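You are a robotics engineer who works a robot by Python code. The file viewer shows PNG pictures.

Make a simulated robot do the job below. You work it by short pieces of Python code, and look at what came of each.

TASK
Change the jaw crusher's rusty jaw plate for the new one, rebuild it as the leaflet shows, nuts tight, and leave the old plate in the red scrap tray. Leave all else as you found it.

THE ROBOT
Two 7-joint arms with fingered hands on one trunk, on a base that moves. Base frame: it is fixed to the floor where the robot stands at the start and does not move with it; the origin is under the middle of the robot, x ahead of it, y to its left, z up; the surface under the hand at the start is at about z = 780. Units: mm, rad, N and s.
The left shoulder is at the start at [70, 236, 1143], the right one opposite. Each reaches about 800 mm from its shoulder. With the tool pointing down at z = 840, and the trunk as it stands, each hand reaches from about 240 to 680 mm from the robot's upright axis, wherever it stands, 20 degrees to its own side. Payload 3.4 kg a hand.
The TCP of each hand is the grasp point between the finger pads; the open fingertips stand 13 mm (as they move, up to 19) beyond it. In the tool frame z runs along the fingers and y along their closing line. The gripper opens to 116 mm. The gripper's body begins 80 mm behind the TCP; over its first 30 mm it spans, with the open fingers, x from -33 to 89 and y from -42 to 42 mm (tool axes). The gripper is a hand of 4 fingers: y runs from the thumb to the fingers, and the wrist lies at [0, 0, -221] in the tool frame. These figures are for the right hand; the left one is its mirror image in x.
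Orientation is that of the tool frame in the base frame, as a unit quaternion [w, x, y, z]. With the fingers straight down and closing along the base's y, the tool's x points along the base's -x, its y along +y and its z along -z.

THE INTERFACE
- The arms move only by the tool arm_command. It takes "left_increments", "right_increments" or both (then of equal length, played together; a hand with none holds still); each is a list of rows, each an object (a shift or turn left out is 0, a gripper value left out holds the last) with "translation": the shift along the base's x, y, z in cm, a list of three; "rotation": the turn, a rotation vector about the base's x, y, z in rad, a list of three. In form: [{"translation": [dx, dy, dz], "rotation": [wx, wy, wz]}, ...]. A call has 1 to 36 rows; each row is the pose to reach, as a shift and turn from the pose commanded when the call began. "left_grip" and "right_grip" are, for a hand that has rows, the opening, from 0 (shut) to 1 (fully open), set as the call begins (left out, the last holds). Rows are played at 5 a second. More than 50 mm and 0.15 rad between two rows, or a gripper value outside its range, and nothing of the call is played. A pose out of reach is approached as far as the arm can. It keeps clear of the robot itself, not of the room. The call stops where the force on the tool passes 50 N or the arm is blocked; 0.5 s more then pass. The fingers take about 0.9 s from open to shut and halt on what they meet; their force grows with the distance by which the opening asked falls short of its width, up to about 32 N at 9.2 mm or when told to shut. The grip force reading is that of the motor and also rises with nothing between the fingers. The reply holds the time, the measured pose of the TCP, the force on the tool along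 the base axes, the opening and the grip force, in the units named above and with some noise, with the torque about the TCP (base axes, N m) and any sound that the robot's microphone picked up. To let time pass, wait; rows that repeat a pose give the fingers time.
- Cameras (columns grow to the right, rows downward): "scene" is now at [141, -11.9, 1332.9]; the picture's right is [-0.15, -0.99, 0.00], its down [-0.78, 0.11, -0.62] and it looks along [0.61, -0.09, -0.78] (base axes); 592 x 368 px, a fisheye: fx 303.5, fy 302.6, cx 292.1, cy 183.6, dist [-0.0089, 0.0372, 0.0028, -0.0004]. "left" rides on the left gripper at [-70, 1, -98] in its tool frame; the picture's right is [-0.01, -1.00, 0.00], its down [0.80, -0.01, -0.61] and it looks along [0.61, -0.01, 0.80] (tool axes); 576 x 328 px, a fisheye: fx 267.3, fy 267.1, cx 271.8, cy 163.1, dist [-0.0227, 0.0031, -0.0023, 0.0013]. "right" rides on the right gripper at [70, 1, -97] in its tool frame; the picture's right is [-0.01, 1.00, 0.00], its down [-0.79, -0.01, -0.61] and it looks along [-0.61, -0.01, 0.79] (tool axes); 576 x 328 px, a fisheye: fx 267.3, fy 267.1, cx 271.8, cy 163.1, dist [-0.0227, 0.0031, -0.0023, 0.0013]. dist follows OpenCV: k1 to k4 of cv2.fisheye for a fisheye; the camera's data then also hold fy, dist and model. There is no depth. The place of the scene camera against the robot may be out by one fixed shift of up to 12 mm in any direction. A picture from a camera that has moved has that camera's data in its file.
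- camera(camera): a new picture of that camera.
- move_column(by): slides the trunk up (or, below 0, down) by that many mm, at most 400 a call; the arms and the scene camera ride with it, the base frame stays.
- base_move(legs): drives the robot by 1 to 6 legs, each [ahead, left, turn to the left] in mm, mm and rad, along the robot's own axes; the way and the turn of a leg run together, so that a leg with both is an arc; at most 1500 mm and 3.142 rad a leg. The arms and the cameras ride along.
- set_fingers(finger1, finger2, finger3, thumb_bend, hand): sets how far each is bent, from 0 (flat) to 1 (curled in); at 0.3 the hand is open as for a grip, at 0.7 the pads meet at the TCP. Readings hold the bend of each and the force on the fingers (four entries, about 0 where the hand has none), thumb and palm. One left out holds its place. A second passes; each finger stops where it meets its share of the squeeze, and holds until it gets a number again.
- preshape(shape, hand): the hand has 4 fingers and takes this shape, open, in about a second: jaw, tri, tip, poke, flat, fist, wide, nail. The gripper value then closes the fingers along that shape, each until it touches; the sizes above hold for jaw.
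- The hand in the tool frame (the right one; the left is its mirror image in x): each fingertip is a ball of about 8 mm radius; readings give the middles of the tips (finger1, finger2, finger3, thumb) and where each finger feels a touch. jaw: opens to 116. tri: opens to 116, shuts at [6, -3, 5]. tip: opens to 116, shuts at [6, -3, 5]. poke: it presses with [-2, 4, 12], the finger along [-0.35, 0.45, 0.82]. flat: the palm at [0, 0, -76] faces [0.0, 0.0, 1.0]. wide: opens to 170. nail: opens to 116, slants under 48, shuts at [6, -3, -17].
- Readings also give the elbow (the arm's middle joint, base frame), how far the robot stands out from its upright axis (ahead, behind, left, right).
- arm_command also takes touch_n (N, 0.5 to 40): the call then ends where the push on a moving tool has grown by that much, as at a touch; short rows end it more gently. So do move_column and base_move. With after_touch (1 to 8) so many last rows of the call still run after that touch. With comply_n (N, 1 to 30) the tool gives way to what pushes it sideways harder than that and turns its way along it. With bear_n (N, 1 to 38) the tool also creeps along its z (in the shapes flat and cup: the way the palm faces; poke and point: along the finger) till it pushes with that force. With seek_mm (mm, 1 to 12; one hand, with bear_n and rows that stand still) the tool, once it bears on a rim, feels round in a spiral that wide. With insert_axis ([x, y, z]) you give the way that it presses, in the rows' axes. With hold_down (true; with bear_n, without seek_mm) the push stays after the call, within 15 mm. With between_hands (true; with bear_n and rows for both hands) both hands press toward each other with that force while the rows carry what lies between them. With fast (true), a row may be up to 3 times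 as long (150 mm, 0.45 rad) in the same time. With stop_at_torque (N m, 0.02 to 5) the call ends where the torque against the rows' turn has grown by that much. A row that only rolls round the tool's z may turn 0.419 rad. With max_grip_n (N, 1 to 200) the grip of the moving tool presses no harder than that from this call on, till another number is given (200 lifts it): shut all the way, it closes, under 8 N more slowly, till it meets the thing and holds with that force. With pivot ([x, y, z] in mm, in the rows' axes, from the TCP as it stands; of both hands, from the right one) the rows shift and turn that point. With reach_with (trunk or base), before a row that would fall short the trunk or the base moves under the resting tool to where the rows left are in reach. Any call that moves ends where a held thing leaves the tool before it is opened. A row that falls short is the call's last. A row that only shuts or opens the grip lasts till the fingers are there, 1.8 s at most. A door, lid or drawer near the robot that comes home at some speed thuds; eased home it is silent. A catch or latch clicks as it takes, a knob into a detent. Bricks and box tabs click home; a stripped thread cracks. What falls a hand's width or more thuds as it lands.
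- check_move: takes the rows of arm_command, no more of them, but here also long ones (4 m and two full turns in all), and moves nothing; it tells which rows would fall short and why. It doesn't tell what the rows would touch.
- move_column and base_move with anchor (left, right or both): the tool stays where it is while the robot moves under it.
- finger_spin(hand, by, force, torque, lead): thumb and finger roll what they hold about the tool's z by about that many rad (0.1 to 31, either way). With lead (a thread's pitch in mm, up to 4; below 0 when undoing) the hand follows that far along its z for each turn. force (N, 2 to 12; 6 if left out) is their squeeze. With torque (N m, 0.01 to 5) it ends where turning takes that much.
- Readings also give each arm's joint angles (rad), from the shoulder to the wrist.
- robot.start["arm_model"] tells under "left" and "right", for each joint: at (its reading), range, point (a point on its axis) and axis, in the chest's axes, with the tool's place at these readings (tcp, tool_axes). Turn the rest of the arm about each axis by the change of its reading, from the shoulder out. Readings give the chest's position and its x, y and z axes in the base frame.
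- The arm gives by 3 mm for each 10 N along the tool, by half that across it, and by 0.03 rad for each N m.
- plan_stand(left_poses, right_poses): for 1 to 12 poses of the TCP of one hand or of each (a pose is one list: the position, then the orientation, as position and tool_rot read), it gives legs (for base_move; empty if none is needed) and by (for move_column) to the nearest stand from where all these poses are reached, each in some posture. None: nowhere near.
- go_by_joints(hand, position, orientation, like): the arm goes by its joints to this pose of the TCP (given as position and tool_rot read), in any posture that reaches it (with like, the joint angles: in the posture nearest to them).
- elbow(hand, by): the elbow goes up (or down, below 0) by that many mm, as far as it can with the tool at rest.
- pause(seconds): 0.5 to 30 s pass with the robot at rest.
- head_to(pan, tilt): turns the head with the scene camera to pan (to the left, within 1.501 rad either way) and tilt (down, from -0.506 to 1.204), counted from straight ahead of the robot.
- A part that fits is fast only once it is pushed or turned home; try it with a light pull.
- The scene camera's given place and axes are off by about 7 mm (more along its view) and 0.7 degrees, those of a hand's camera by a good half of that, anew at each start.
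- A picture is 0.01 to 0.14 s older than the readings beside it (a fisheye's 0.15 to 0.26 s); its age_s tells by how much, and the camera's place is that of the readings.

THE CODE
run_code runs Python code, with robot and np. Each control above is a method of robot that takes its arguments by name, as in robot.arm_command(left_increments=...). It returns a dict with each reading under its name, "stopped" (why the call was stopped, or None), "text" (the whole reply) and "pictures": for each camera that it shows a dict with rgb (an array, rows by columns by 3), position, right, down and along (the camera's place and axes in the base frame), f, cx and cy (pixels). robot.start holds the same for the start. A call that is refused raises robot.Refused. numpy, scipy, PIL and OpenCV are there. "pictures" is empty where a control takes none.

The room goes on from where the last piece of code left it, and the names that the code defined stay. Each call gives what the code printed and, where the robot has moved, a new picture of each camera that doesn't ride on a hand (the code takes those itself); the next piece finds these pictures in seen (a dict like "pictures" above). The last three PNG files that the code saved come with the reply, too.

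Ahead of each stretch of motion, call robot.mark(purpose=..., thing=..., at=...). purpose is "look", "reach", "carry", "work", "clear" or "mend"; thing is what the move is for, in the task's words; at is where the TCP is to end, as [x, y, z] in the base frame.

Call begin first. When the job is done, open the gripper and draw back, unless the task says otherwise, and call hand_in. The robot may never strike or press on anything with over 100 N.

Request:
begin()

```text
The code runs in /workdir/runs/start0.
time: 0.0
left_position: [442.0, 357.1, 1021.6]
left_tool_rot: [-0.001, 0.001, 1.0, 0.0]
left_contact_force: [-0.2, 0.5, -0.5]
left_ft_torque: [0.03, 0.0, -0.01]
left_finger_gap: 115.9
left_finger_force: 0.1
left_shape: jaw
left_bend: [0.3, 0.3, 0.3, 0.3]
left_finger forces: [0.0, 0.0, 0.0, 0.0, 0.1, 0.0]
left_fingertips: [[-19.1, 66.0, 4.9], [18.9, 66.3, 5.0], [18.3, -66.2, 5.0], [-19.1, -66.5, 5.0]]
left_joint angles: [1.19, 1.18, -0.796, 1.817, 1.527, -2.009, 2.142]
left_elbow: [191.4, 480.4, 1116.0]
right_position: [498.3, -152.7, 1089.0]
right_tool_rot: [-0.001, 0.0, 1.0, -0.001]
right_contact_force: [-0.9, -0.3, 1.0]
right_ft_torque: [0.0, 0.01, -0.01]
right_finger_gap: 115.8
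right_finger_force: 0.2
right_shape: jaw
right_bend: [0.3, 0.3, 0.3, 0.3]
right_finger forces: [0.0, 0.0, 0.0, 0.0, 0.0, 0.0]
right_fingertips: [[19.4, 64.9, 4.4], [-18.2, 66.2, 5.0], [-18.8, -65.8, 5.3], [19.0, -66.5, 5.9]]
right_joint angles: [1.681, 0.562, -1.192, 1.482, -1.511, 2.011, 2.52]
right_elbow: [311.5, -359.6, 1182.3]
trunk travel left (down, up): [-650.0, 290.0]
robot x, y, heading: [-1.4, -1.1, -0.002]
stands out: [548.0, 263.0, 554.0, 433.0]
chest position: [3.0, -0.0, 1141.1]
chest axes: [[1.0, 0.0, -0.0029], [0.0, 1.0, -0.0007], [0.0029, 0.0007, 1.0]]
head pan, tilt: [-0.147, 0.899]
at 0 s; pictures: scene
```

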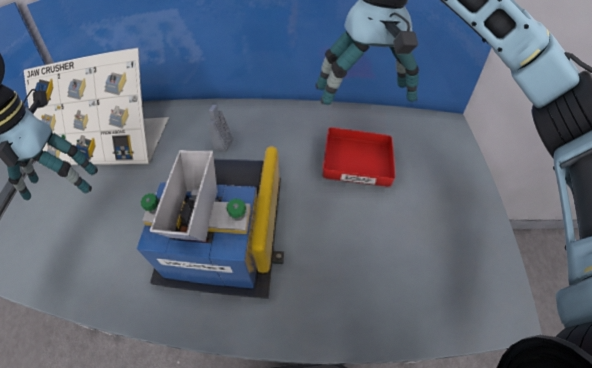

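```python
import numpy as np, cv2, json
from PIL import Image
def save(p,name,scale=2,crop=None):
    im=Image.fromarray(p['rgb'])
    if crop: im=im.crop(crop)
    im=im.resize((int(im.width*scale),int(im.height*scale)),Image.LANCZOS); im.save(name)
print(robot.start.keys())
print({k:(v if k!='rgb' else v.shape) for k,v in robot.start['pictures']['scene'].items()})
S0=robot.camera(camera='scene')['pictures']['scene']
L0=robot.camera(camera='left')['pictures']['left']
R0=robot.camera(camera='right')['pictures']['right']
save(S0,'s.png',3);save(L0,'l.png',2.5);save(R0,'r.png',2.5)
print({k:(v if k!='rgb' else v.shape) for k,v in L0.items()})
print(robot.start['arm_model'])
```

```text
dict_keys(['stopped', 'text', 'time', 'left_position', 'left_tool_rot', 'left_contact_force', 'left_ft_torque', 'left_finger_gap', 'left_finger_force', 'left_shape', 'left_bend', 'left_finger forces', 'left_fingertips', 'left_joint angles', 'left_elbow', 'right_position', 'right_tool_rot', 'right_contact_force', 'right_ft_torque', 'right_finger_gap', 'right_finger_force', 'right_shape', 'right_bend', 'right_finger forces', 'right_fingertips', 'right_joint angles', 'right_elbow', 'trunk travel left (down, up)', 'robot x, y, heading', 'stands out', 'chest position', 'chest axes', 'head pan, tilt', 'pictures', 'arm_model'])
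{'position': array([ 141. ,  -11.9, 1332.9]), 'right': array([-0.1463, -0.9892,  0.0011]), 'down': array([-0.7756,  0.114 , -0.6208]), 'along': array([ 0.614 , -0.0917, -0.7839]), 'f': 303.5, 'cx': 292.1, 'cy': 183.6, 'fy': 302.6, 'dist': array([-0.0089,  0.0372,  0.0028, -0.0004]), 'model': 'fisheye', 'age_s': 0.237, 'rgb': (368, 592, 3)}
{'position': array([ 513.3,  358. , 1118.5]), 'right': array([ 9.1e-03, -1.0e+00, -1.0e-04]), 'down': array([-0.7947, -0.0073,  0.6069]), 'along': array([-0.6069, -0.0055, -0.7948]), 'f': 267.3, 'cx': 271.8, 'cy': 163.1, 'fy': 267.1, 'dist': array([-0.0227,  0.0031, -0.0023,  0.0013]), 'model': 'fisheye', 'age_s': 0.168, 'rgb': (328, 576, 3)}
{'left': {'at': [1.18997, 1.18019, -0.79639, 1.81654, 1.52646, -2.0094, 2.14117], 'range': [[-1.15192, 2.96706], [-0.40143, 2.56563], [-2.56563, 2.56563], [0.03491, 2.51327], [-2.86234, 2.86234], [-2.00713, 2.00713], [-3.00197, 3.00197]], 'point': [[66.7, 168.3, 0.4], [66.7, 235.2, 0.5], [95.8, 311.1, -11.0], [188.5, 480.4, -26.1], [278.3, 456.7, 14.3], [435.1, 355.7, 102.6], [435.4, 355.8, 47.6]], 'axis': [[0.0, -1.0, -0.0007], [0.3691, -0.0007, 0.9294], [-0.3538, -0.9248, 0.1398], [0.3372, -0.2656, -0.9032], [-0.7601, 0.4892, -0.4276], [-0.5399, -0.8417, -0.0032], [-0.0045, -0.0008, 1.0]], 'slides': [False, False, False, False, False, False, False], 'tcp': [436.2, 355.9, -118.8], 'tool_axes': [[-1.0, 0.0, -0.0045], [0.0, 1.0, 0.0008], [0.0045, 0.0008, -1.0]]}, 'right': {'at': [1.68005, 0.562, -1.19276, 1.48126, -1.51215, 2.01132, 2.52113], 'range': [[-1.15192, 2.96706], [-0.40143, 2.56563], [-2.56563, 2.56563], [0.03491, 2.51327], [-2.86234, 2.86234], [-2.00713, 2.00713], [-3.00197, 3.00197]], 'point': [[66.7, -170.0, 0.2], [66.7, -236.9, 0.1], [135.7, -280.7, 7.8], [309.7, -360.1, 38.0], [383.4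, -306.0, 81.3], [491.6, -154.2, 170.0], [491.9, -154.1, 115.0]], 'axis': [[0.0, -1.0, -0.0007], [0.1119, 0.0007, -0.9937], [0.8409, -0.5329, 0.0943], [-0.2994, -0.313, 0.9013], [0.5242, 0.7354, 0.4295], [-0.8134, 0.5817, -0.0032], [0.0045, 0.0008, -1.0]], 'slides': [False, False, False, False, False, False, False], 'tcp': [492.6, -154.0, -51.5], 'tool_axes': [[-1.0, 0.0003, -0.0045], [0.0003, 1.0, 0.0008], [0.0045, 0.0008, -1.0]]}}
at 0 s; pictures: s.png, l.png, r.png
```

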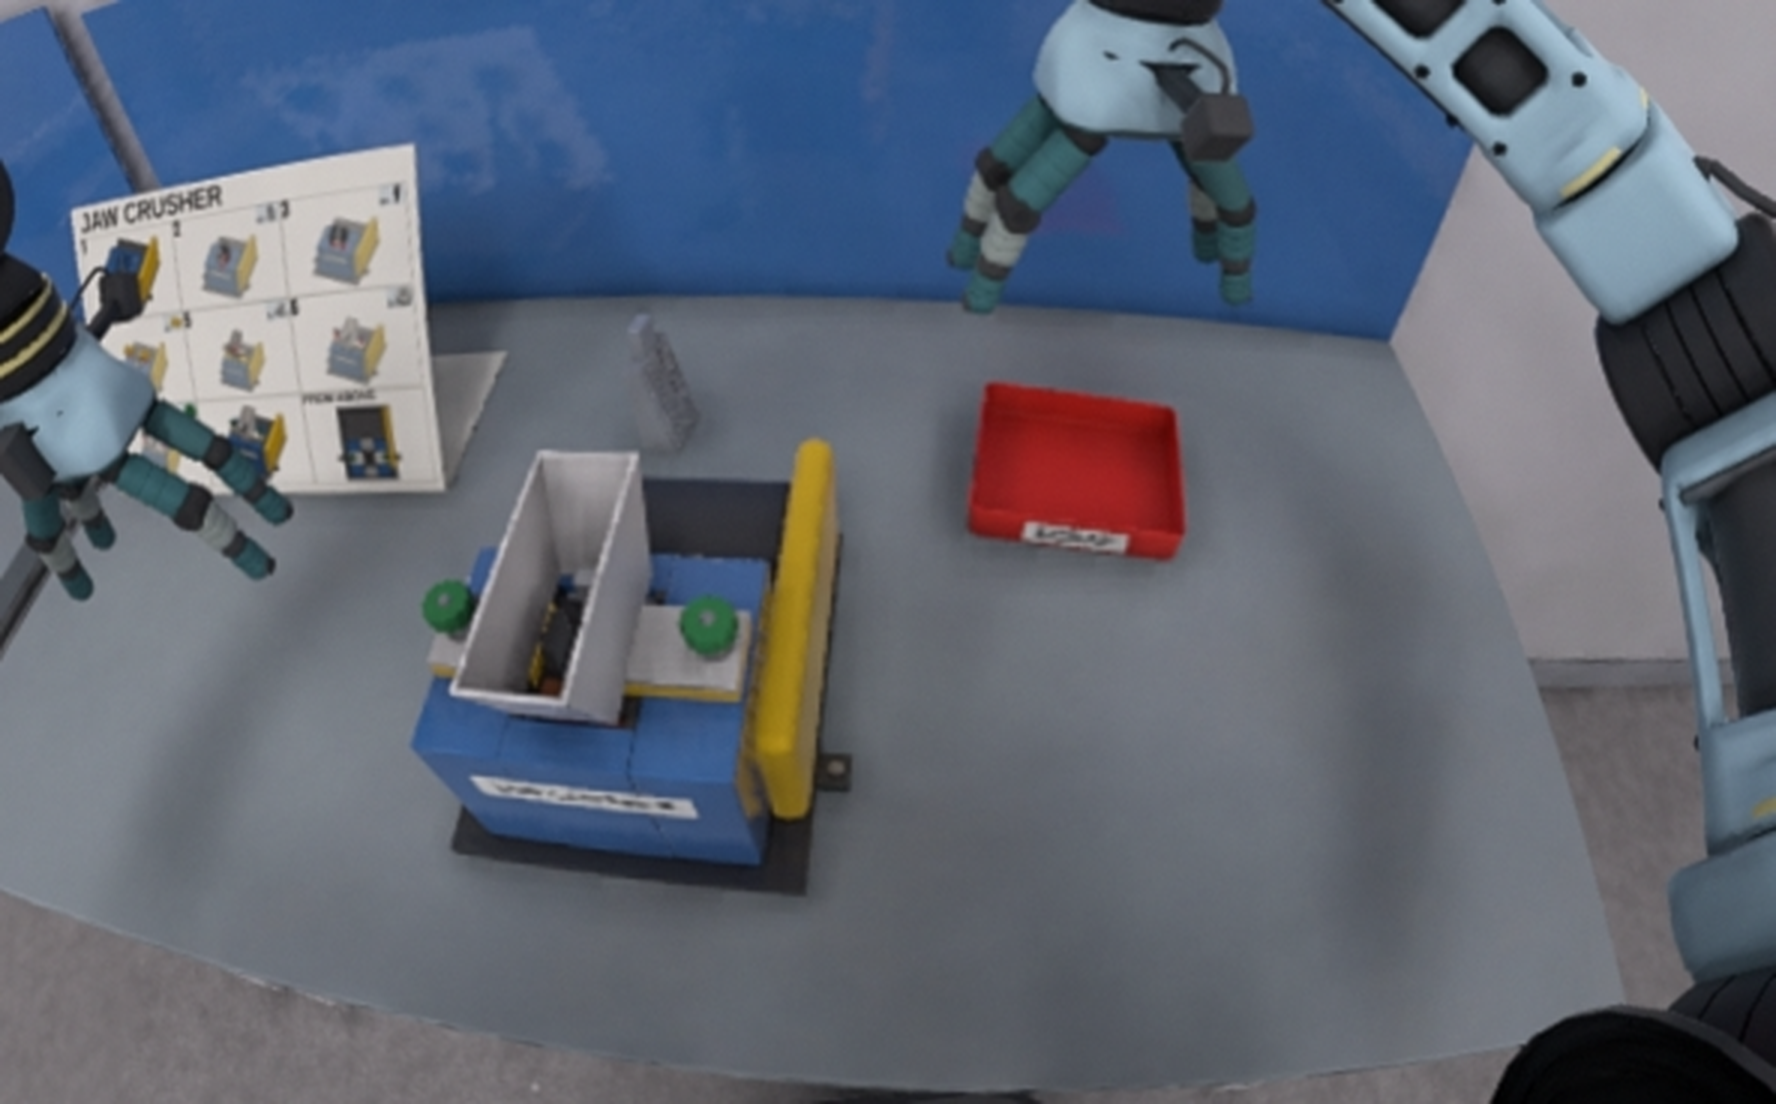

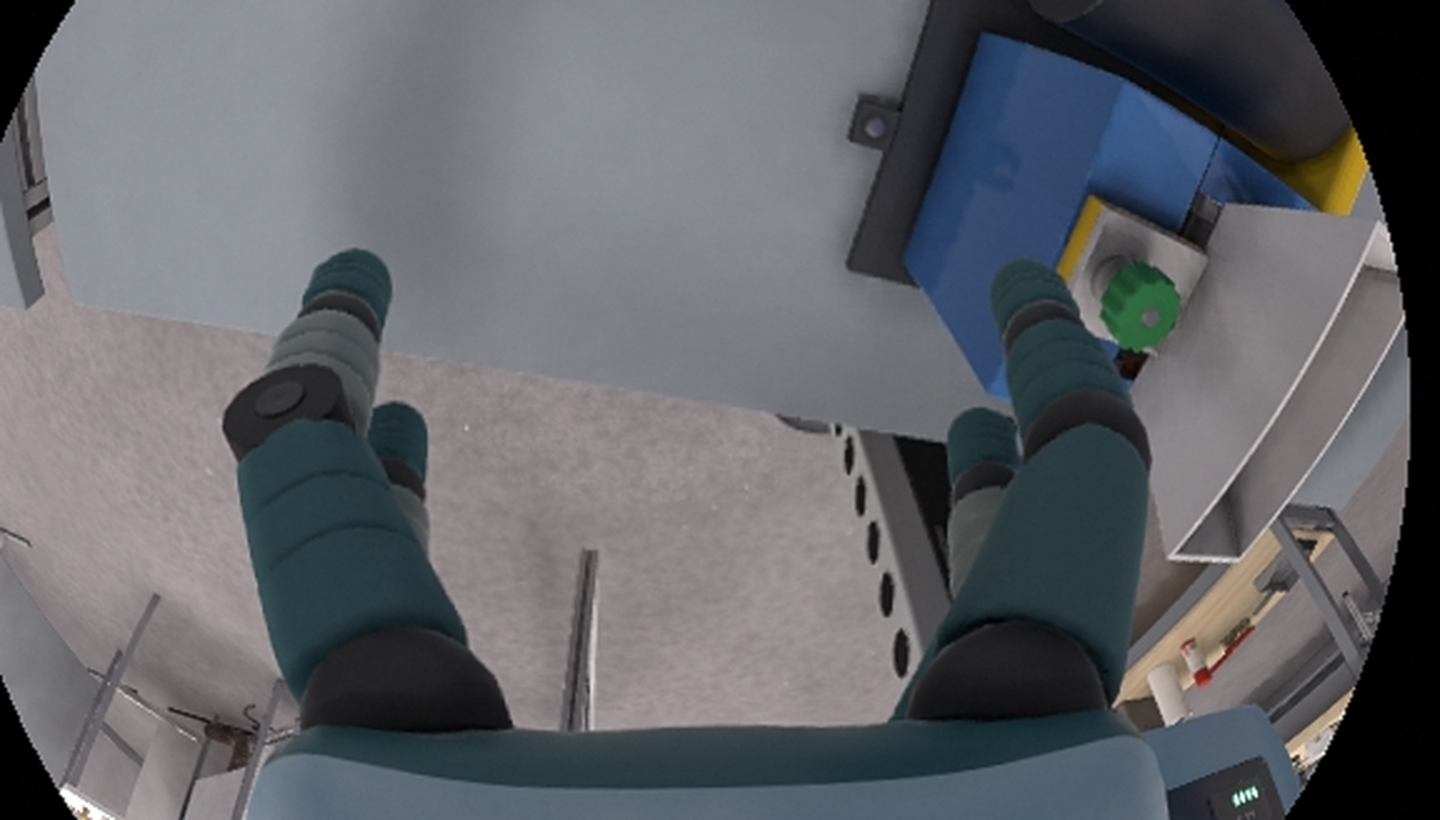

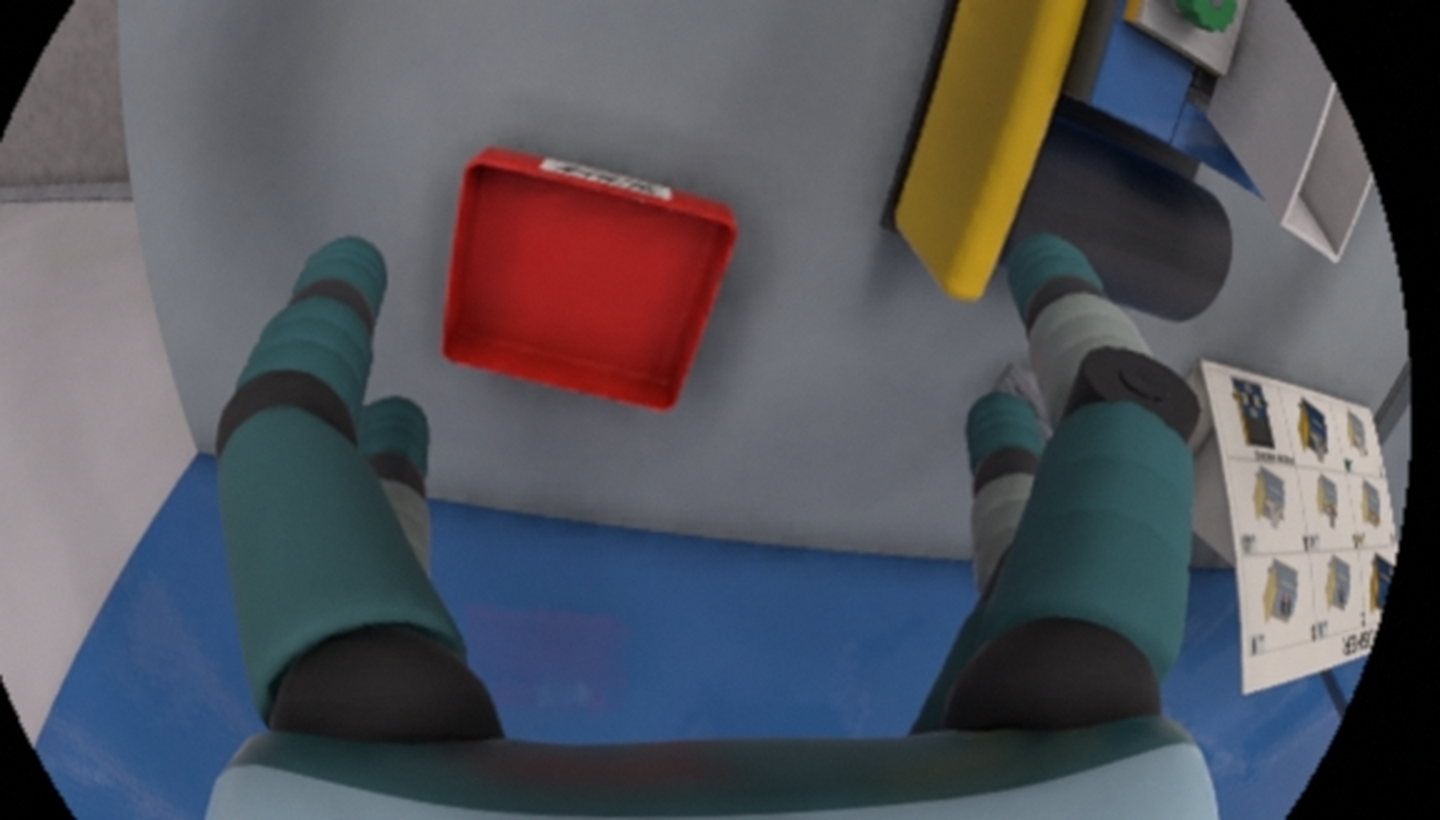

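```python
from scipy.spatial.transform import Rotation as Rot
from scipy.optimize import least_squares
def shot(cam,n=6):
    ps=[robot.camera(camera=cam)['pictures'][cam] for _ in range(n)]
    p=dict(ps[-1]); p['rgb']=np.mean([q['rgb'].astype(float) for q in ps],0).round().astype(np.uint8)
    for k in ['position','right','down','along']:
        p[k]=np.mean([q[k] for q in ps],0)
    return p
def Rc(p):
    M=np.array([p['right'],p['down'],p['along']]).T
    u,s,vt=np.linalg.svd(M); return u@vt
def ray(p,u,v):
    x=(u-p['cx'])/p['f']; y=(v-p['cy'])/p['fy']; td=np.hypot(x,y); k=p['dist']; t=td
    for _ in range(20):
        t=td/(1+k[0]*t**2+k[1]*t**4+k[2]*t**6+k[3]*t**8)
    d=np.array([np.sin(t)*x/max(td,1e-9),np.sin(t)*y/max(td,1e-9),np.cos(t)])
    return Rc(p)@d
def proj(p,P):
    P=np.asarray(P,float); q=(P-p['position'])@Rc(p)
    r=np.hypot(q[...,0],q[...,1]); t=np.arctan2(r,q[...,2]); k=p['dist']
    td=t*(1+k[0]*t**2+k[1]*t**4+k[2]*t**6+k[3]*t**8)
    r=np.maximum(r,1e-9)
    return np.stack([p['cx']+p['f']*td*q[...,0]/r,p['cy']+p['fy']*td*q[...,1]/r],-1)
def onz(p,u,v,z):
    d=ray(p,u,v); return p['position']+d*(z-p['position'][2])/d[2]
def tri(obs):
    A=np.zeros((3,3));b=np.zeros(3);rs=[]
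    for p,u,v in obs:
        d=ray(p,u,v);M=np.eye(3)-np.outer(d,d);A+=M;b+=M@p['position'];rs.append((M,p['position']))
    X=np.linalg.solve(A,b)
    return X,[round(float(np.linalg.norm(M@(X-o))),1) for M,o in rs]
def zoom(p,name,box,scale=8,grid=10,pts=None,gamma=1.0):
    x0,y0,x1,y1=box
    im=p['rgb'][y0:y1,x0:x1]
    if gamma!=1: im=(255*(im/255.)**gamma).astype(np.uint8)
    im=cv2.resize(im,None,fx=scale,fy=scale,interpolation=cv2.INTER_CUBIC).copy()
    if grid:
        for x in range((x0//grid+1)*grid,x1,grid):
            X=int((x-x0+.5)*scale); cv2.line(im,(X,0),(X,8),(255,255,0),1); cv2.putText(im,str(x),(X-12,20),0,0.4,(255,255,0),1)
        for y in range((y0//grid+1)*grid,y1,grid):
            Y=int((y-y0+.5)*scale); cv2.line(im,(0,Y),(8,Y),(255,255,0),1); cv2.putText(im,str(y),(10,Y+4),0,0.4,(255,255,0),1)
    if pts is not None:
        for q in pts:
            cv2.drawMarker(im,(int((q[0]-x0+.5)*scale),int((q[1]-y0+.5)*scale)),(255,0,255),cv2.MARKER_CROSS,9,1)
    Image.fromarray(im).save(name)
S0=shot('scene',10);L0=shot('left');R0=shot('right')
zoom(S0,'a.png',(15,40,175,175),8)
zoom(S0,'b.png',(130,95,300,305),6)
zoom(L0,'c.png',(330,0,576,240),5)
```

```text
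at 0 s; pictures: a.png, b.png, c.png
```

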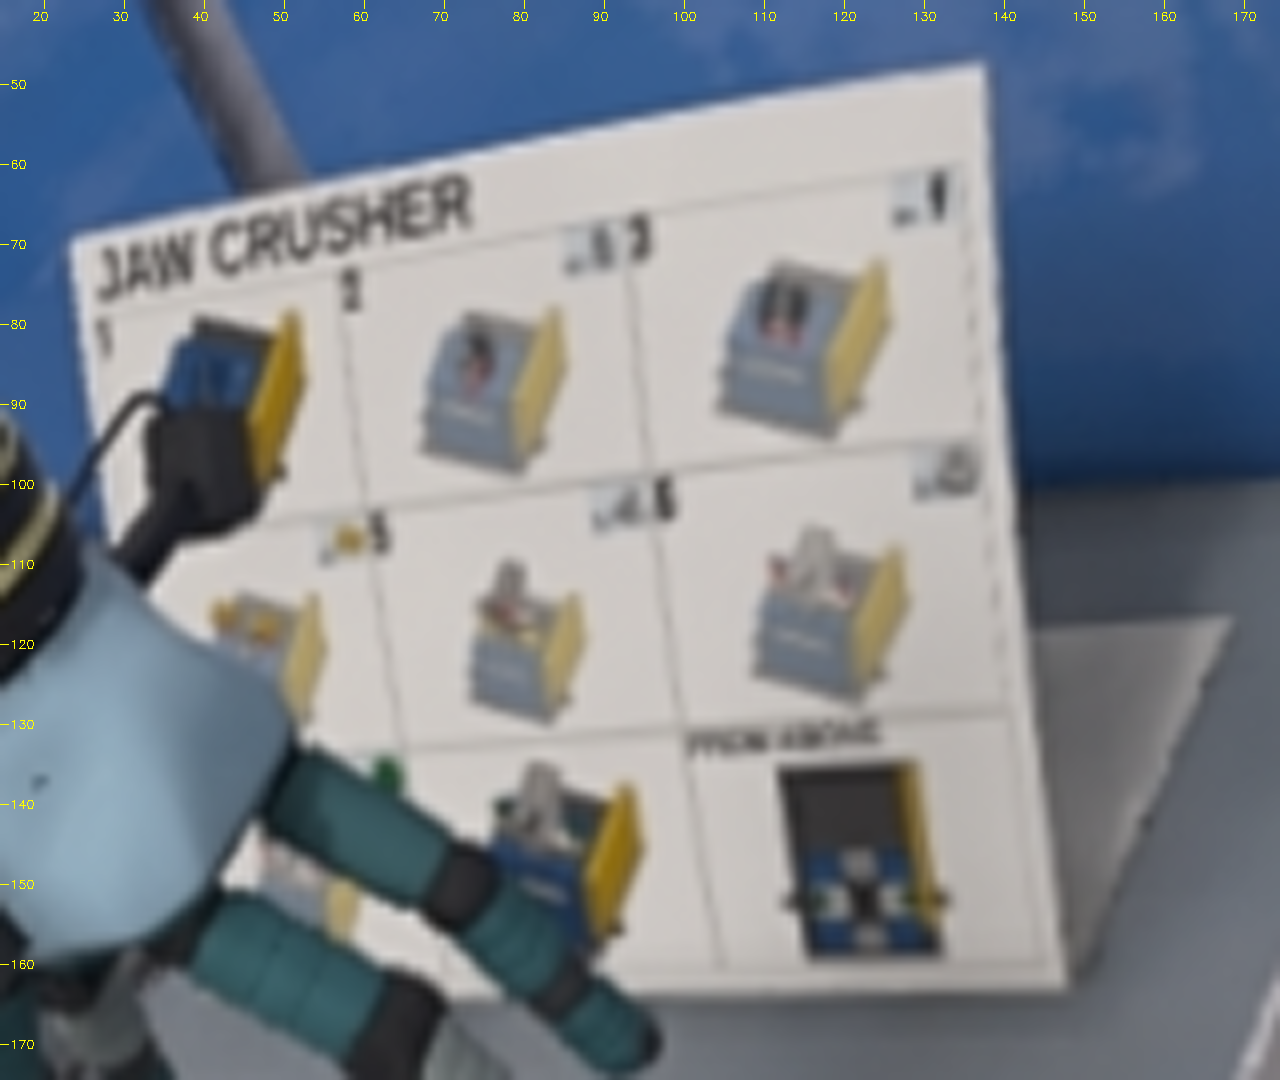

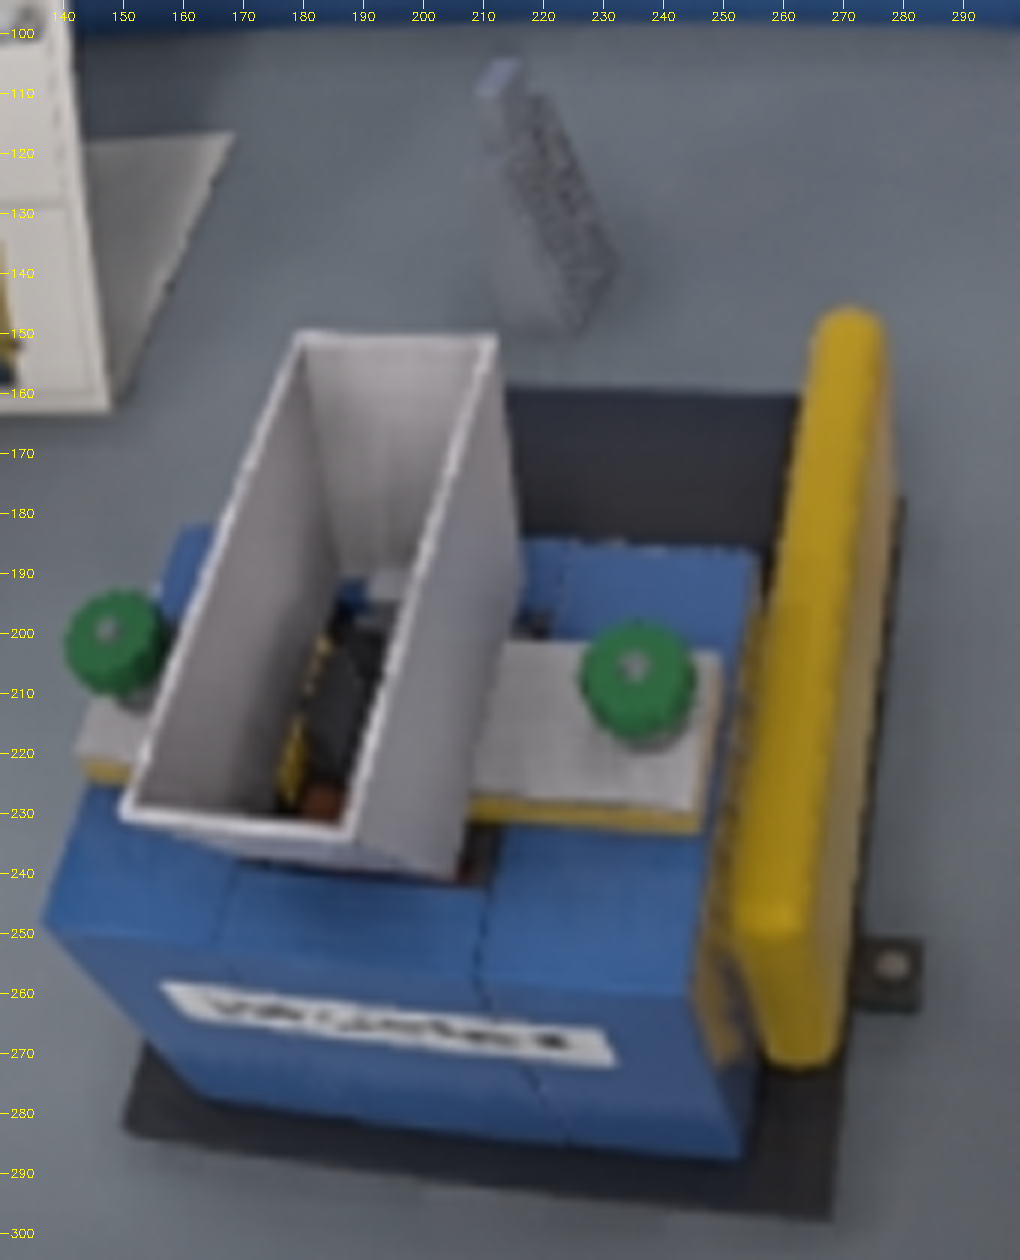

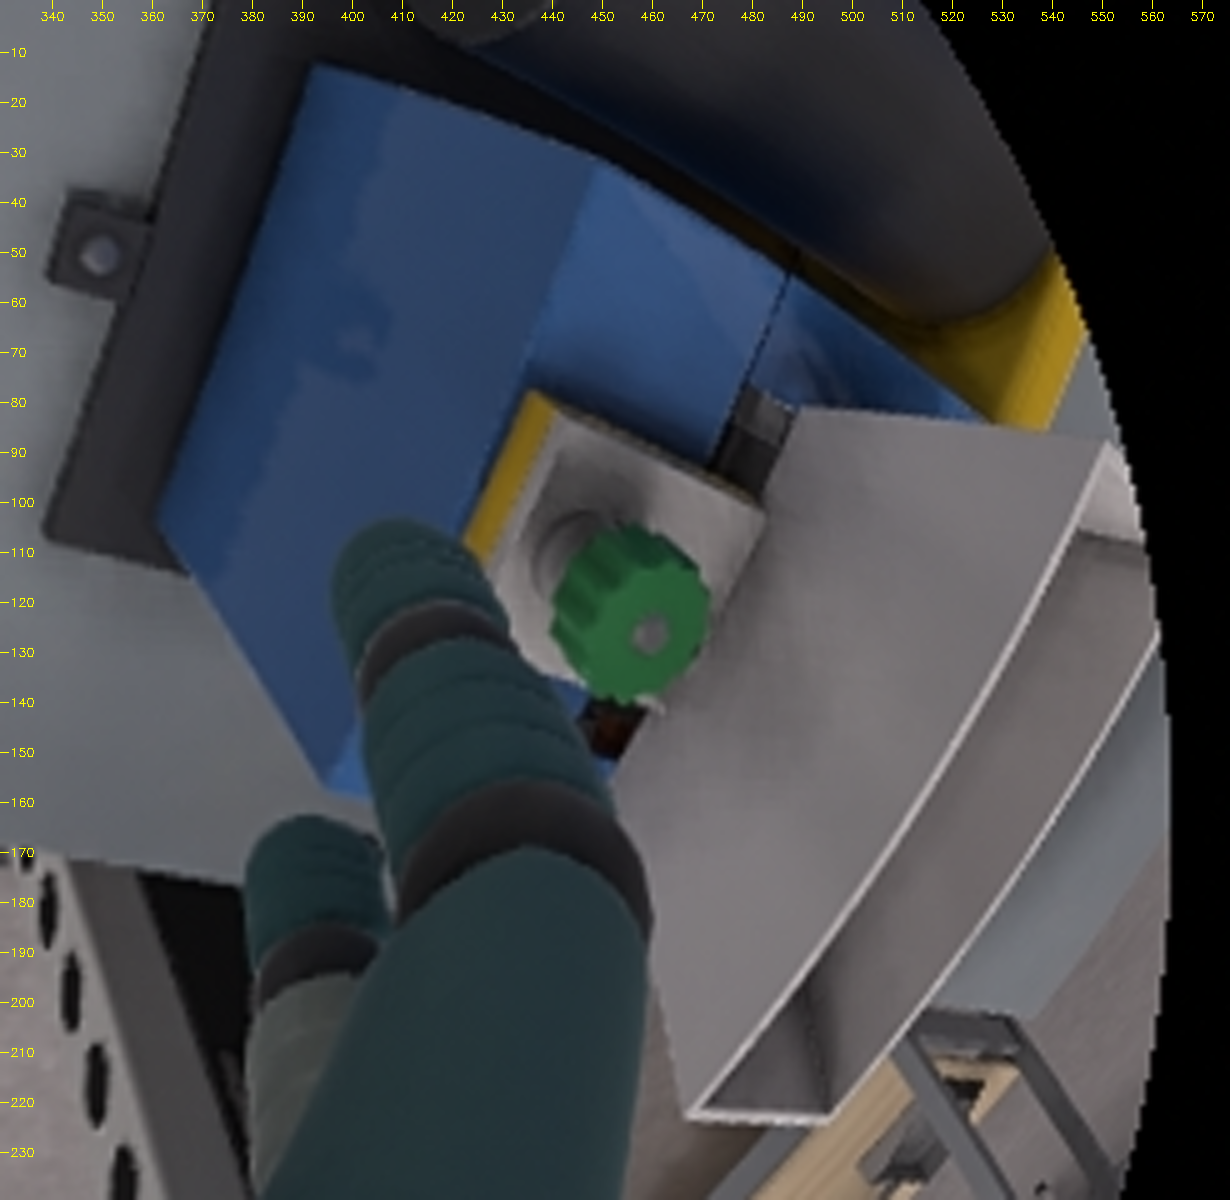

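```python
np.set_printoptions(precision=1,suppress=True)
print('leaf BR',onz(S0,147.5,163,780),'leaf back',onz(S0,168,116.5,780), 'bottom', onz(S0,72,164,780))
print('left nut',tri([(S0,147.3,199.3),(L0,459.5,126.5)]))
print('hopper near left',tri([(S0,149.7,230.5),(L0,467,222.5)]))
print('hopper near right',tri([(S0,187.5,234),(L0,495.5,223.5)]))
print('hopper far left',tri([(S0,179,150),(L0,550.5,88.5)]))
print('blue near left top',tri([(S0,136.5,248),(L0,394.5,157)]))
print('blue far left top',tri([(S0,160,182),(L0,448.5,31)]))
print('base near left',tri([(S0,150,283),(L0,338,107)]))
print('base near right',onz(S0,268,297.5,785))
print('plate foot',onz(S0,225,150,780),onz(S0,233,138,780),onz(S0,212,147,780))
print('tray',[onz(S0,u/3,v/3,810) for u,v in [(988,384),(1175,405),(1183,535),(968,510)]])
zoom(R0,'a.png',(340,0,576,290),4)
```

```text
leaf BR [700.1 296.  780. ] leaf back [892.4 264.2 780. ] bottom [744.7 566.6 780. ]
left nut (array([432.7, 190.1, 953.1]), [8.4, 8.4])
hopper near left (array([349.3, 159.4, 991.4]), [7.5, 7.5])
hopper near right (array([337.7, 101.9, 991.5]), [7.2, 7.2])
hopper far left (array([497.2, 125.5, 991.1]), [7.4, 7.4])
blue near left top (array([368.7, 222.2, 909.5]), [8.4, 8.4])
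blue far left top (array([507.1, 192.6, 905.8]), [8.7, 8.7])
base near left (array([359. , 254.6, 773.8]), [8.5, 8.5])
base near right [310.6   7.4 785. ]
plate foot [710.3  80.1 780. ] [753.2  58.3 780. ] [727.9 115.5 780. ]
tray [array([ 721., -197.,  810.]), array([ 675.5, -359. ,  810. ]), array([ 531.5, -310.1,  810. ]), array([ 579.8, -148.1,  810. ])]
at 0 s; pictures: a.png
```

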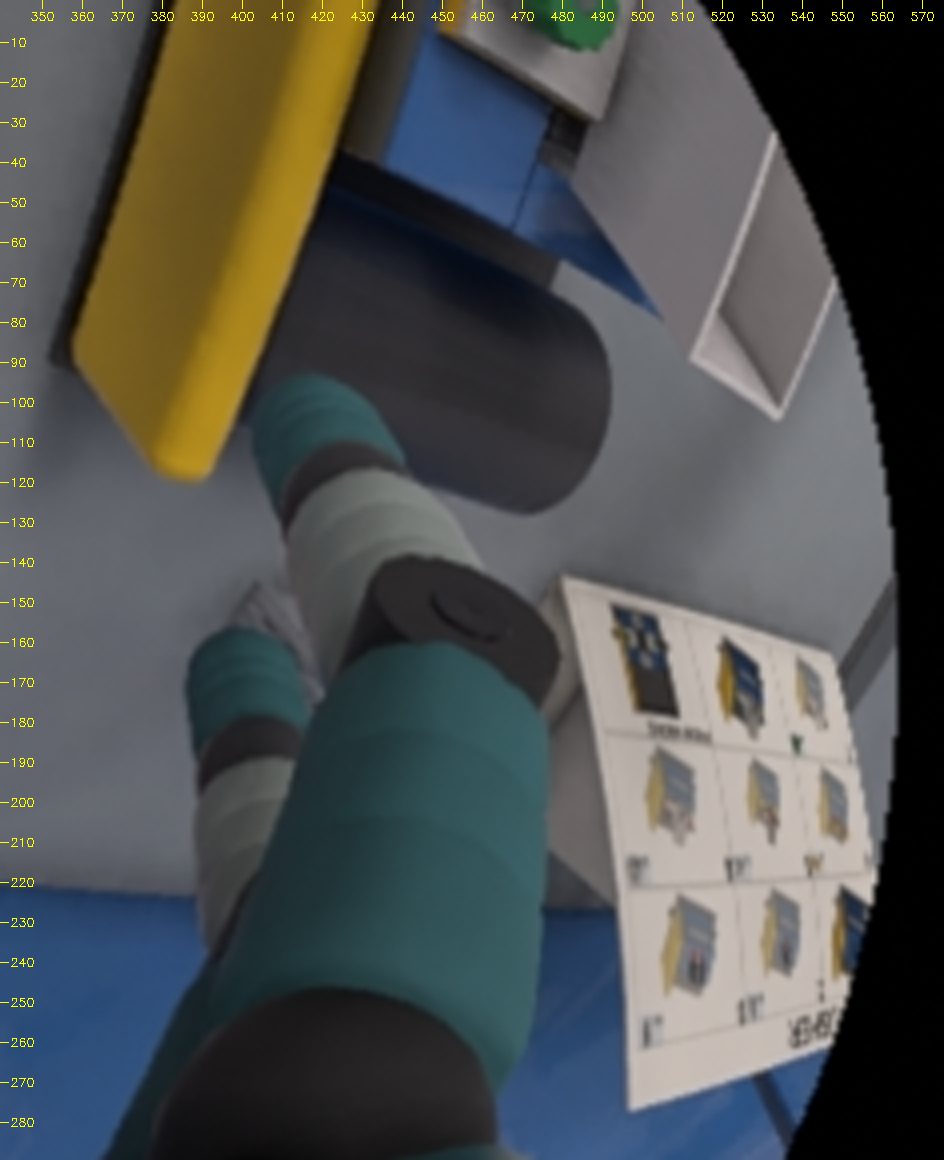

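```python
st=robot.start
def Q2R(q): return Rot.from_quat([q[1],q[2],q[3],q[0]]).as_matrix()
def R2Q(R):
    q=Rot.from_matrix(R).as_quat(); return [float(q[3]),float(q[0]),float(q[1]),float(q[2])]
def tips(r,h):
    return np.array(r[h+'_position'])+np.array(r[h+'_fingertips'])@Q2R(r[h+'_tool_rot']).T
r=robot.camera(camera='left'); print(r.keys()); print(r['text'])
TL=tips(st,'left');TR=tips(st,'right')
print(proj(S0,TL),proj(S0,TR),proj(L0,TL),proj(R0,TR))
zoom(S0,'a.png',(0,140,110,215),10,pts=proj(S0,TL))
zoom(S0,'b.png',(305,50,435,115),10,pts=proj(S0,TR))
zoom(L0,'c.png',(100,80,470,210),4,pts=proj(L0,TL),grid=20)
print(tri([(S0,137.5,47.5),(R0,496.5,277)]),tri([(S0,147.5,163),(R0,480,143.5)]))
```

```text
dict_keys(['stopped', 'text', 'taken', 'pictures'])
taken
[[ 24.7 182.2]
 [ 16.9 199.3]
 [ 74.2 191.1]
 [ 80.7 173.1]] [[310.4  99.8]
 [304.7  85.8]
 [386.5  82.2]
 [396.1  96.1]] [[132.7 118.8]
 [150.8 180.1]
 [392.4 181.3]
 [412.6 121.6]] [[409.8 114. ]
 [393.3 174.9]
 [152.3 177.4]
 [132.2 116.1]]
(array([ 788. ,  246.5, 1064.2]), [4.5, 4.5]) (array([656.3, 271.9, 825.5]), [1.7, 1.7])
at 0 s; pictures: a.png, b.png, c.png
```

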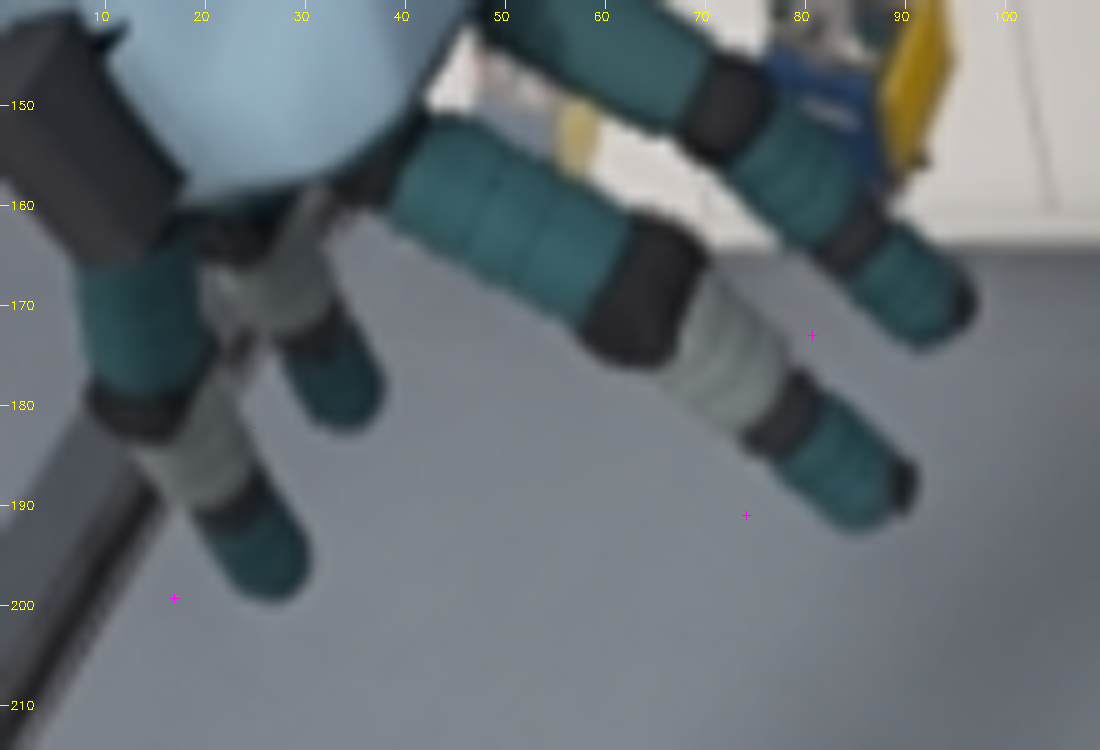

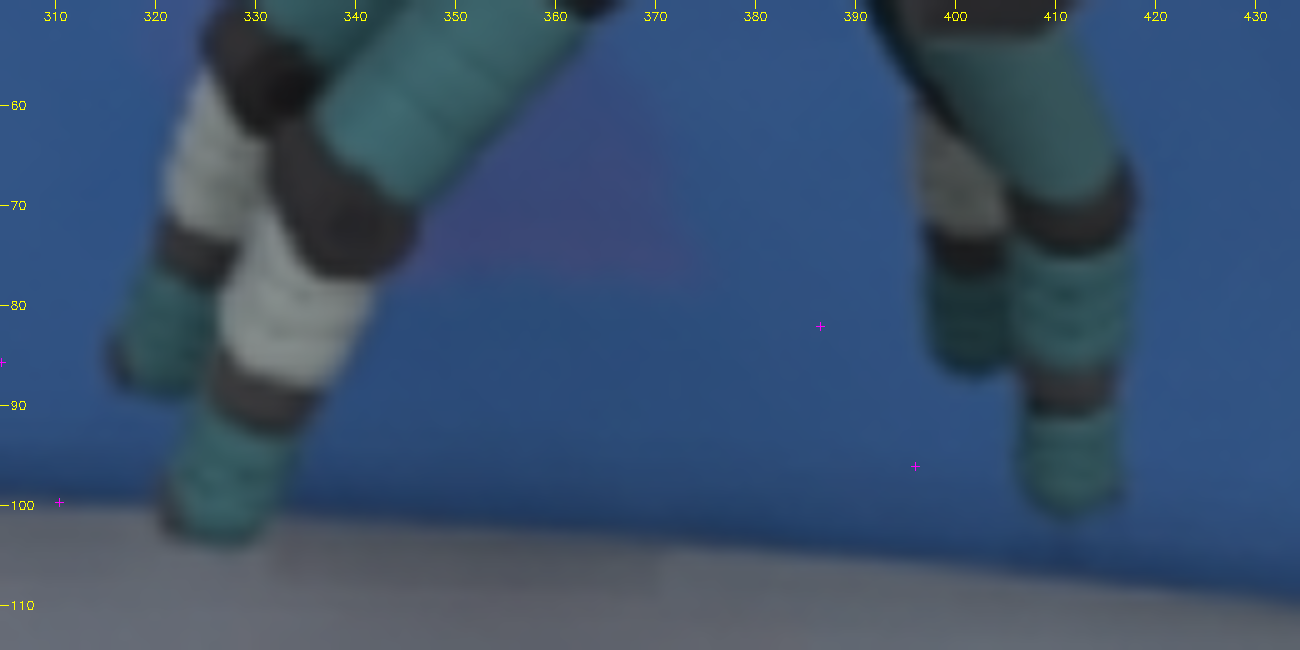

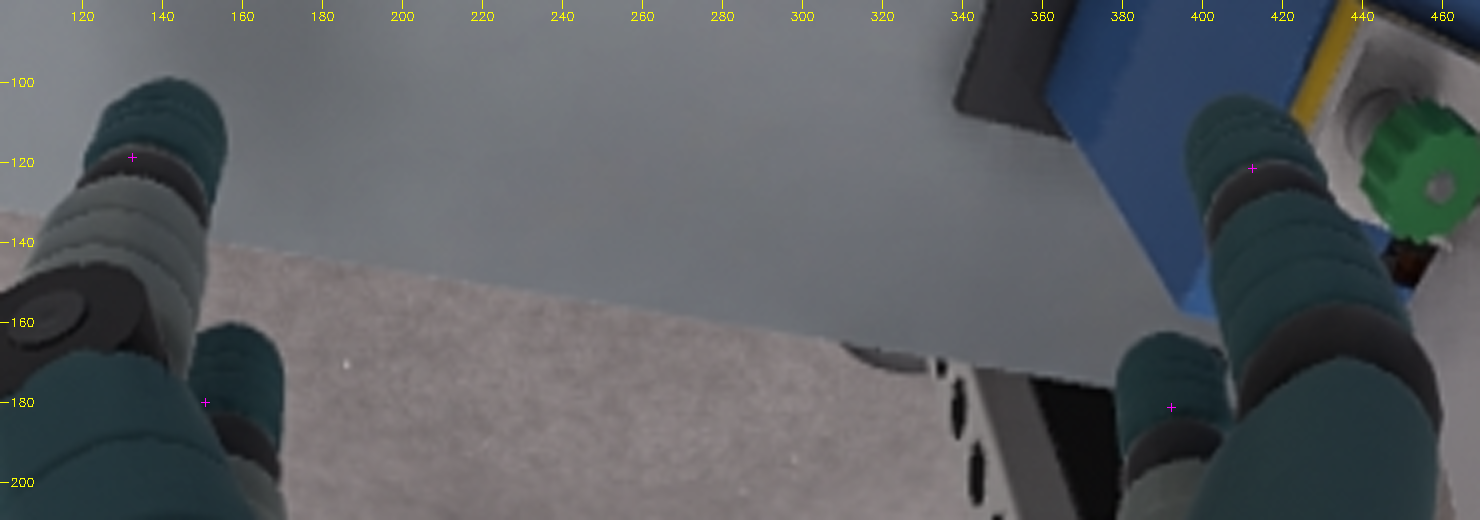

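```python
IM={'S0':('scene',S0),'L0':('left',L0),'R0':('right',R0)}
CAL={'scene':np.zeros(6),'left':np.zeros(6),'right':np.zeros(6)}
def corr(cam,p,c=None):
    c=CAL[cam] if c is None else c
    R=Rc(p); q=dict(p); q['position']=p['position']+R@c[:3]
    R2=R@Rot.from_rotvec(c[3:]).as_matrix()
    q['right'],q['down'],q['along']=R2.T
    return q
def C(n): return corr(*IM[n])
KNOWN=[] # (img,P,(u,v),sigma)
for P,uv in zip(TL,[(34,178.5),(26.5,195.5),(85.5,188.3),(92,170)]): KNOWN.append(('S0',P,uv,1.0))
for P,uv in zip(TR,[(326.5,98.7),(320.7,84.7),(402,82.5),(411.3,96.5)]): KNOWN.append(('S0',P,uv,1.0))
for P,uv in zip(TL,[(140,115),(156.5,174),(392.5,176.5),(412,119)]): KNOWN.append(('L0',P,uv,2.5))
OBS={'nutL':[('S0',147.3,199.3),('L0',459.5,126.5)],
'hopNL':[('S0',149.7,230.5),('L0',467,222.5)],
'hopNR':[('S0',187.5,234),('L0',495.5,223.5)],
'hopFL':[('S0',179,150),('L0',550.5,88.5),('R0',534,104)],
'hopFR':[('S0',212,150.5),('R0',512,89)],
'blueNL':[('S0',136.5,248),('L0',394.5,157)],
'blueFL':[('S0',160,182),('L0',448.5,31)],
'baseNL':[('S0',150,283),('L0',338,107)],
'leafTR':[('S0',137.5,47.5),('R0',496.5,277)],
'leafBR':[('S0',147.5,163),('R0',480,143.5)],
'flFR':[('S0',249.5,203),('R0',453,8)],
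}
PT={}
def BA(verbose=True):
    names=[n for n in OBS if len(OBS[n])>1]
    X0=[tri([(C(i),u,v) for i,u,v in OBS[n]])[0] for n in names]
    cams=['scene','left','right']
    sig={'scene':np.array([10,10,12,.012,.012,.012]),'left':np.array([3,3,4,.007,.007,.007]),'right':np.array([3,3,4,.007,.007,.007])}
    ims=list(IM)
    def res(x,det=False):
        c={k:x[6*i:6*i+6] for i,k in enumerate(cams)}
        e=x[18:18+6*len(ims)].reshape(-1,6)
        cp={n:corr(IM[n][0],IM[n][1],c[IM[n][0]]+e[j]) for j,n in enumerate(ims)}
        X=x[18+6*len(ims):].reshape(-1,3); out=[];lab=[]
        for n,P in zip(names,X):
            for i,u,v in OBS[n]: out.append((proj(cp[i],P)-[u,v])/0.7);lab.append((n,i))
        for i,P,uv,s in KNOWN: out.append((proj(cp[i],P)-uv)/s);lab.append(('k',i))
        if det: return [(l,o.round(1)) for l,o in zip(lab,out) if np.linalg.norm(o)>1.8]
        for k in cams: out.append(c[k]/sig[k])
        out.append((e/np.array([.4,.4,.4,.0015,.0015,.0015])).ravel())
        return np.concatenate(out)
    x0=np.concatenate([CAL[k] for k in cams]+[np.zeros(6*len(ims))]+X0)
    s=least_squares(res,x0,x_scale='jac',loss='soft_l1',f_scale=2)
    for i,k in enumerate(cams): CAL[k]=s.x[6*i:6*i+6]
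    for n,P in zip(names,s.x[18+6*len(ims):].reshape(-1,3)): PT[n]=P
    if verbose:
        for k in cams: print(k,CAL[k][:3],np.degrees(CAL[k][3:]))
        print(res(s.x,True))
        for n in names: print(n,PT[n])
BA()
print('leaf bottom',onz(C('S0'),72,164,780),onz(C('S0'),147.5,163,780))
zoom(R0,'c.png',(100,80,470,210),4,pts=proj(C('R0'),TR),grid=20)
```

```text
scene [-16.3  -0.5   1.3] [-0.3 -0.8 -0.6]
left [-1.9  2.3 -4.4] [-0.   0.1 -0. ]
right [-0.3  1.7  2. ] [-0.2 -0.1  0.2]
[]
nutL [430.7 202.9 962.2]
hopNL [349.  171.1 999.1]
hopNR [338.9 115.7 999.1]
hopFL [494.5 143.7 999.8]
hopFR [ 483.4   86.9 1001.5]
blueNL [366.5 232.2 918.5]
blueFL [502.3 206.8 917.8]
baseNL [356.3 264.1 784.8]
leafTR [ 835.5  294.4 1045.3]
leafBR [689.1 319.9 785.1]
flFR [423.9  37.2 933.3]
leaf bottom [734.8 593.7 780. ] [693.8 322.4 780. ]
at 0 s; pictures: c.png
```

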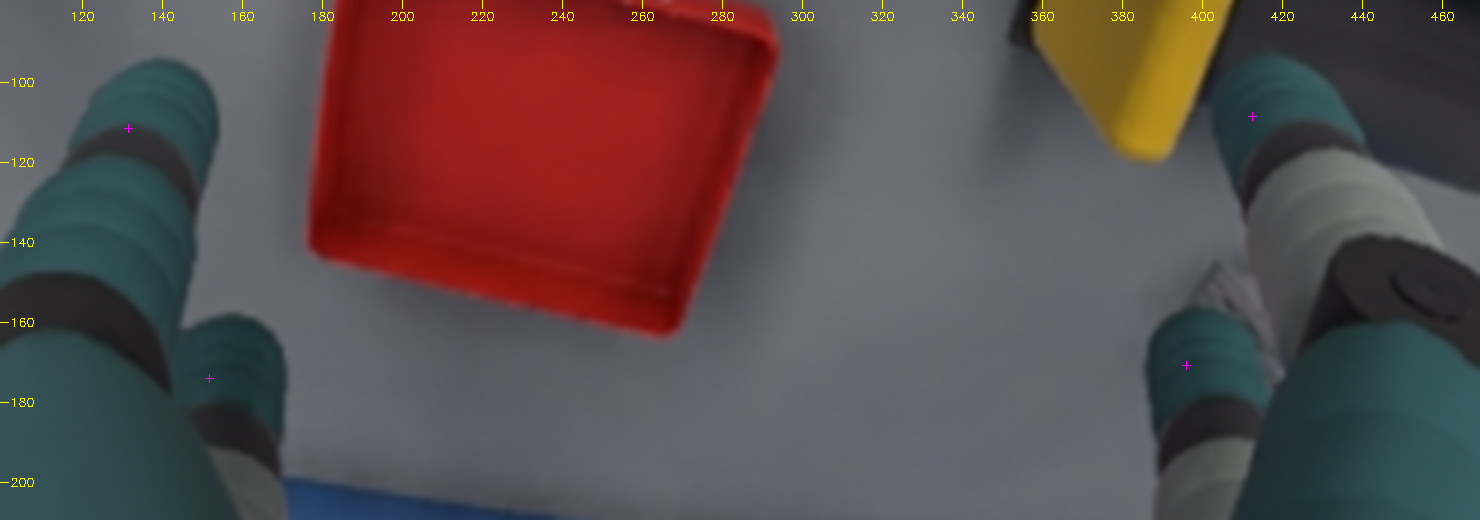

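```python
for P,uv in zip(TR,[(418,109),(400,170),(157,172),(138,110)]): KNOWN.append(('R0',P,uv,2.5))
BA(False)
from scipy.spatial.transform import Slerp
from scipy.interpolate import PchipInterpolator
LAST=dict(st)
def upd(r,show=None):
    for k,v in r.items():
        if k!='pictures': LAST[k]=v
    return r
def pose(h): return np.array(LAST[h+'_position'],float),Q2R(LAST[h+'_tool_rot'])
def rep(h,r=None):
    r=r or LAST
    P,R=pose(h)
    print(h,'t',r.get('time'),'stop',r.get('stopped'),'pos',P,'yaw',round(yawof(R),1),'z',np.round(R[:,2],3).tolist(),'F',r[h+'_contact_force'],'T',r[h+'_ft_torque'],'gap',r[h+'_finger_gap'],'gf',r[h+'_finger_force'],r[h+'_finger forces'],'q',r[h+'_joint angles'])
    for l in r['text'].split('\n'):
        k=l.split(':')[0]
        if not (k.startswith('left_') or k.startswith('right_') or k in('time','trunk travel left (down, up)','robot x, y, heading','stands out','chest position','chest axes','head pan, tilt')): print('   >',l)
RD=np.diag([-1.,1,-1])
def down(yaw): return Rot.from_euler('z',yaw,degrees=True).as_matrix()@RD
def yawof(R): return float(np.degrees(np.arctan2(-R[0,1],R[1,1])))
def path(h,wps,step=35,rstep=0.13,n=None,start=None):
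    P0,R0_=start if start is not None else pose(h)
    Ps=[P0];Rs=[R0_]
    for P,R in wps:
        Ps.append(Ps[-1] if P is None else np.array(P,float)); Rs.append(Rs[-1] if R is None else R)
    Ps=np.array(Ps);Rr=Rot.from_matrix(np.array(Rs))
    d=[max(np.linalg.norm(Ps[i+1]-Ps[i])/step,(Rr[i+1]*Rr[i].inv()).magnitude()/rstep,1e-3) for i in range(len(wps))]
    s=np.r_[0,np.cumsum(d)]
    f=PchipInterpolator(s,Ps);g=Slerp(s,Rr)
    N=n or max(1,int(np.ceil(s[-1])))
    while True:
        t=np.linspace(0,s[-1],N+1); t[-1]=s[-1]
        PP=f(t);RR=g(t)
        if n or (np.linalg.norm(np.diff(PP,axis=0),axis=1).max()<48 and (RR[1:]*RR[:-1].inv()).magnitude().max()<0.147): break
        N+=1
    return [{'translation':((p-P0)/10).tolist(),'rotation':(r*Rr[0].inv()).as_rotvec().tolist()} for p,r in zip(PP[1:],RR[1:])]
def move(h,wps,grip=None,step=35,rstep=0.13,hold=0,quiet=False,**kw):
    rows=path(h,wps,step,rstep); rows+= [rows[-1]]*hold
    a={h+'_increments':rows}
    if grip is not None: a[h+'_grip']=float(grip)
    r=upd(robot.arm_command(**a,**kw))
    if not quiet: rep(h,r)
    return r
def check(h,wps,step=35,rstep=0.13):
    r=robot.check_move(**{h+'_increments':path(h,wps,step,rstep)}); print(r['text']); return r
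def mark(p,t,at): robot.mark(purpose=p,thing=t,at=[float(x) for x in at])
def simcam(h,P,R):
    p=dict(L0 if h=='left' else R0); Rt=Q2R(st[h+'_tool_rot']);Pt=np.array(st[h+'_position'])
    p['position']=P+R@Rt.T@(p['position']-Pt)
    for k in['right','down','along']: p[k]=R@Rt.T@p[k]
    return corr(h,p)
Rl=Rot.from_euler('z',-10,degrees=True).as_matrix()@Rot.from_euler('y',-84,degrees=True).as_matrix()@RD
Pl=np.array([680,476,965.])
BR=np.array([692,321,782.]);up=PT['leafTR']-BR;lf=np.array([.17,.985,0])*300
cs=simcam('left',Pl,Rl)
print([proj(cs,x) for x in[BR,BR+up,BR+up+lf,BR+lf]])
check('left',[(Pl,Rl)])
```

```text
[array([398. , 250.2]), array([414.3, -13.8]), array([133. , -18.1]), array([144.6, 249.3])]
every row is in reach
left fingertips at the last pose, as now bent (base frame): [[697.0, 539.0, 984.0], [693.0, 540.0, 946.0], [670.0, 410.0, 946.0], [674.0, 409.0, 984.0]]
at 0 s; pictures: scene
```

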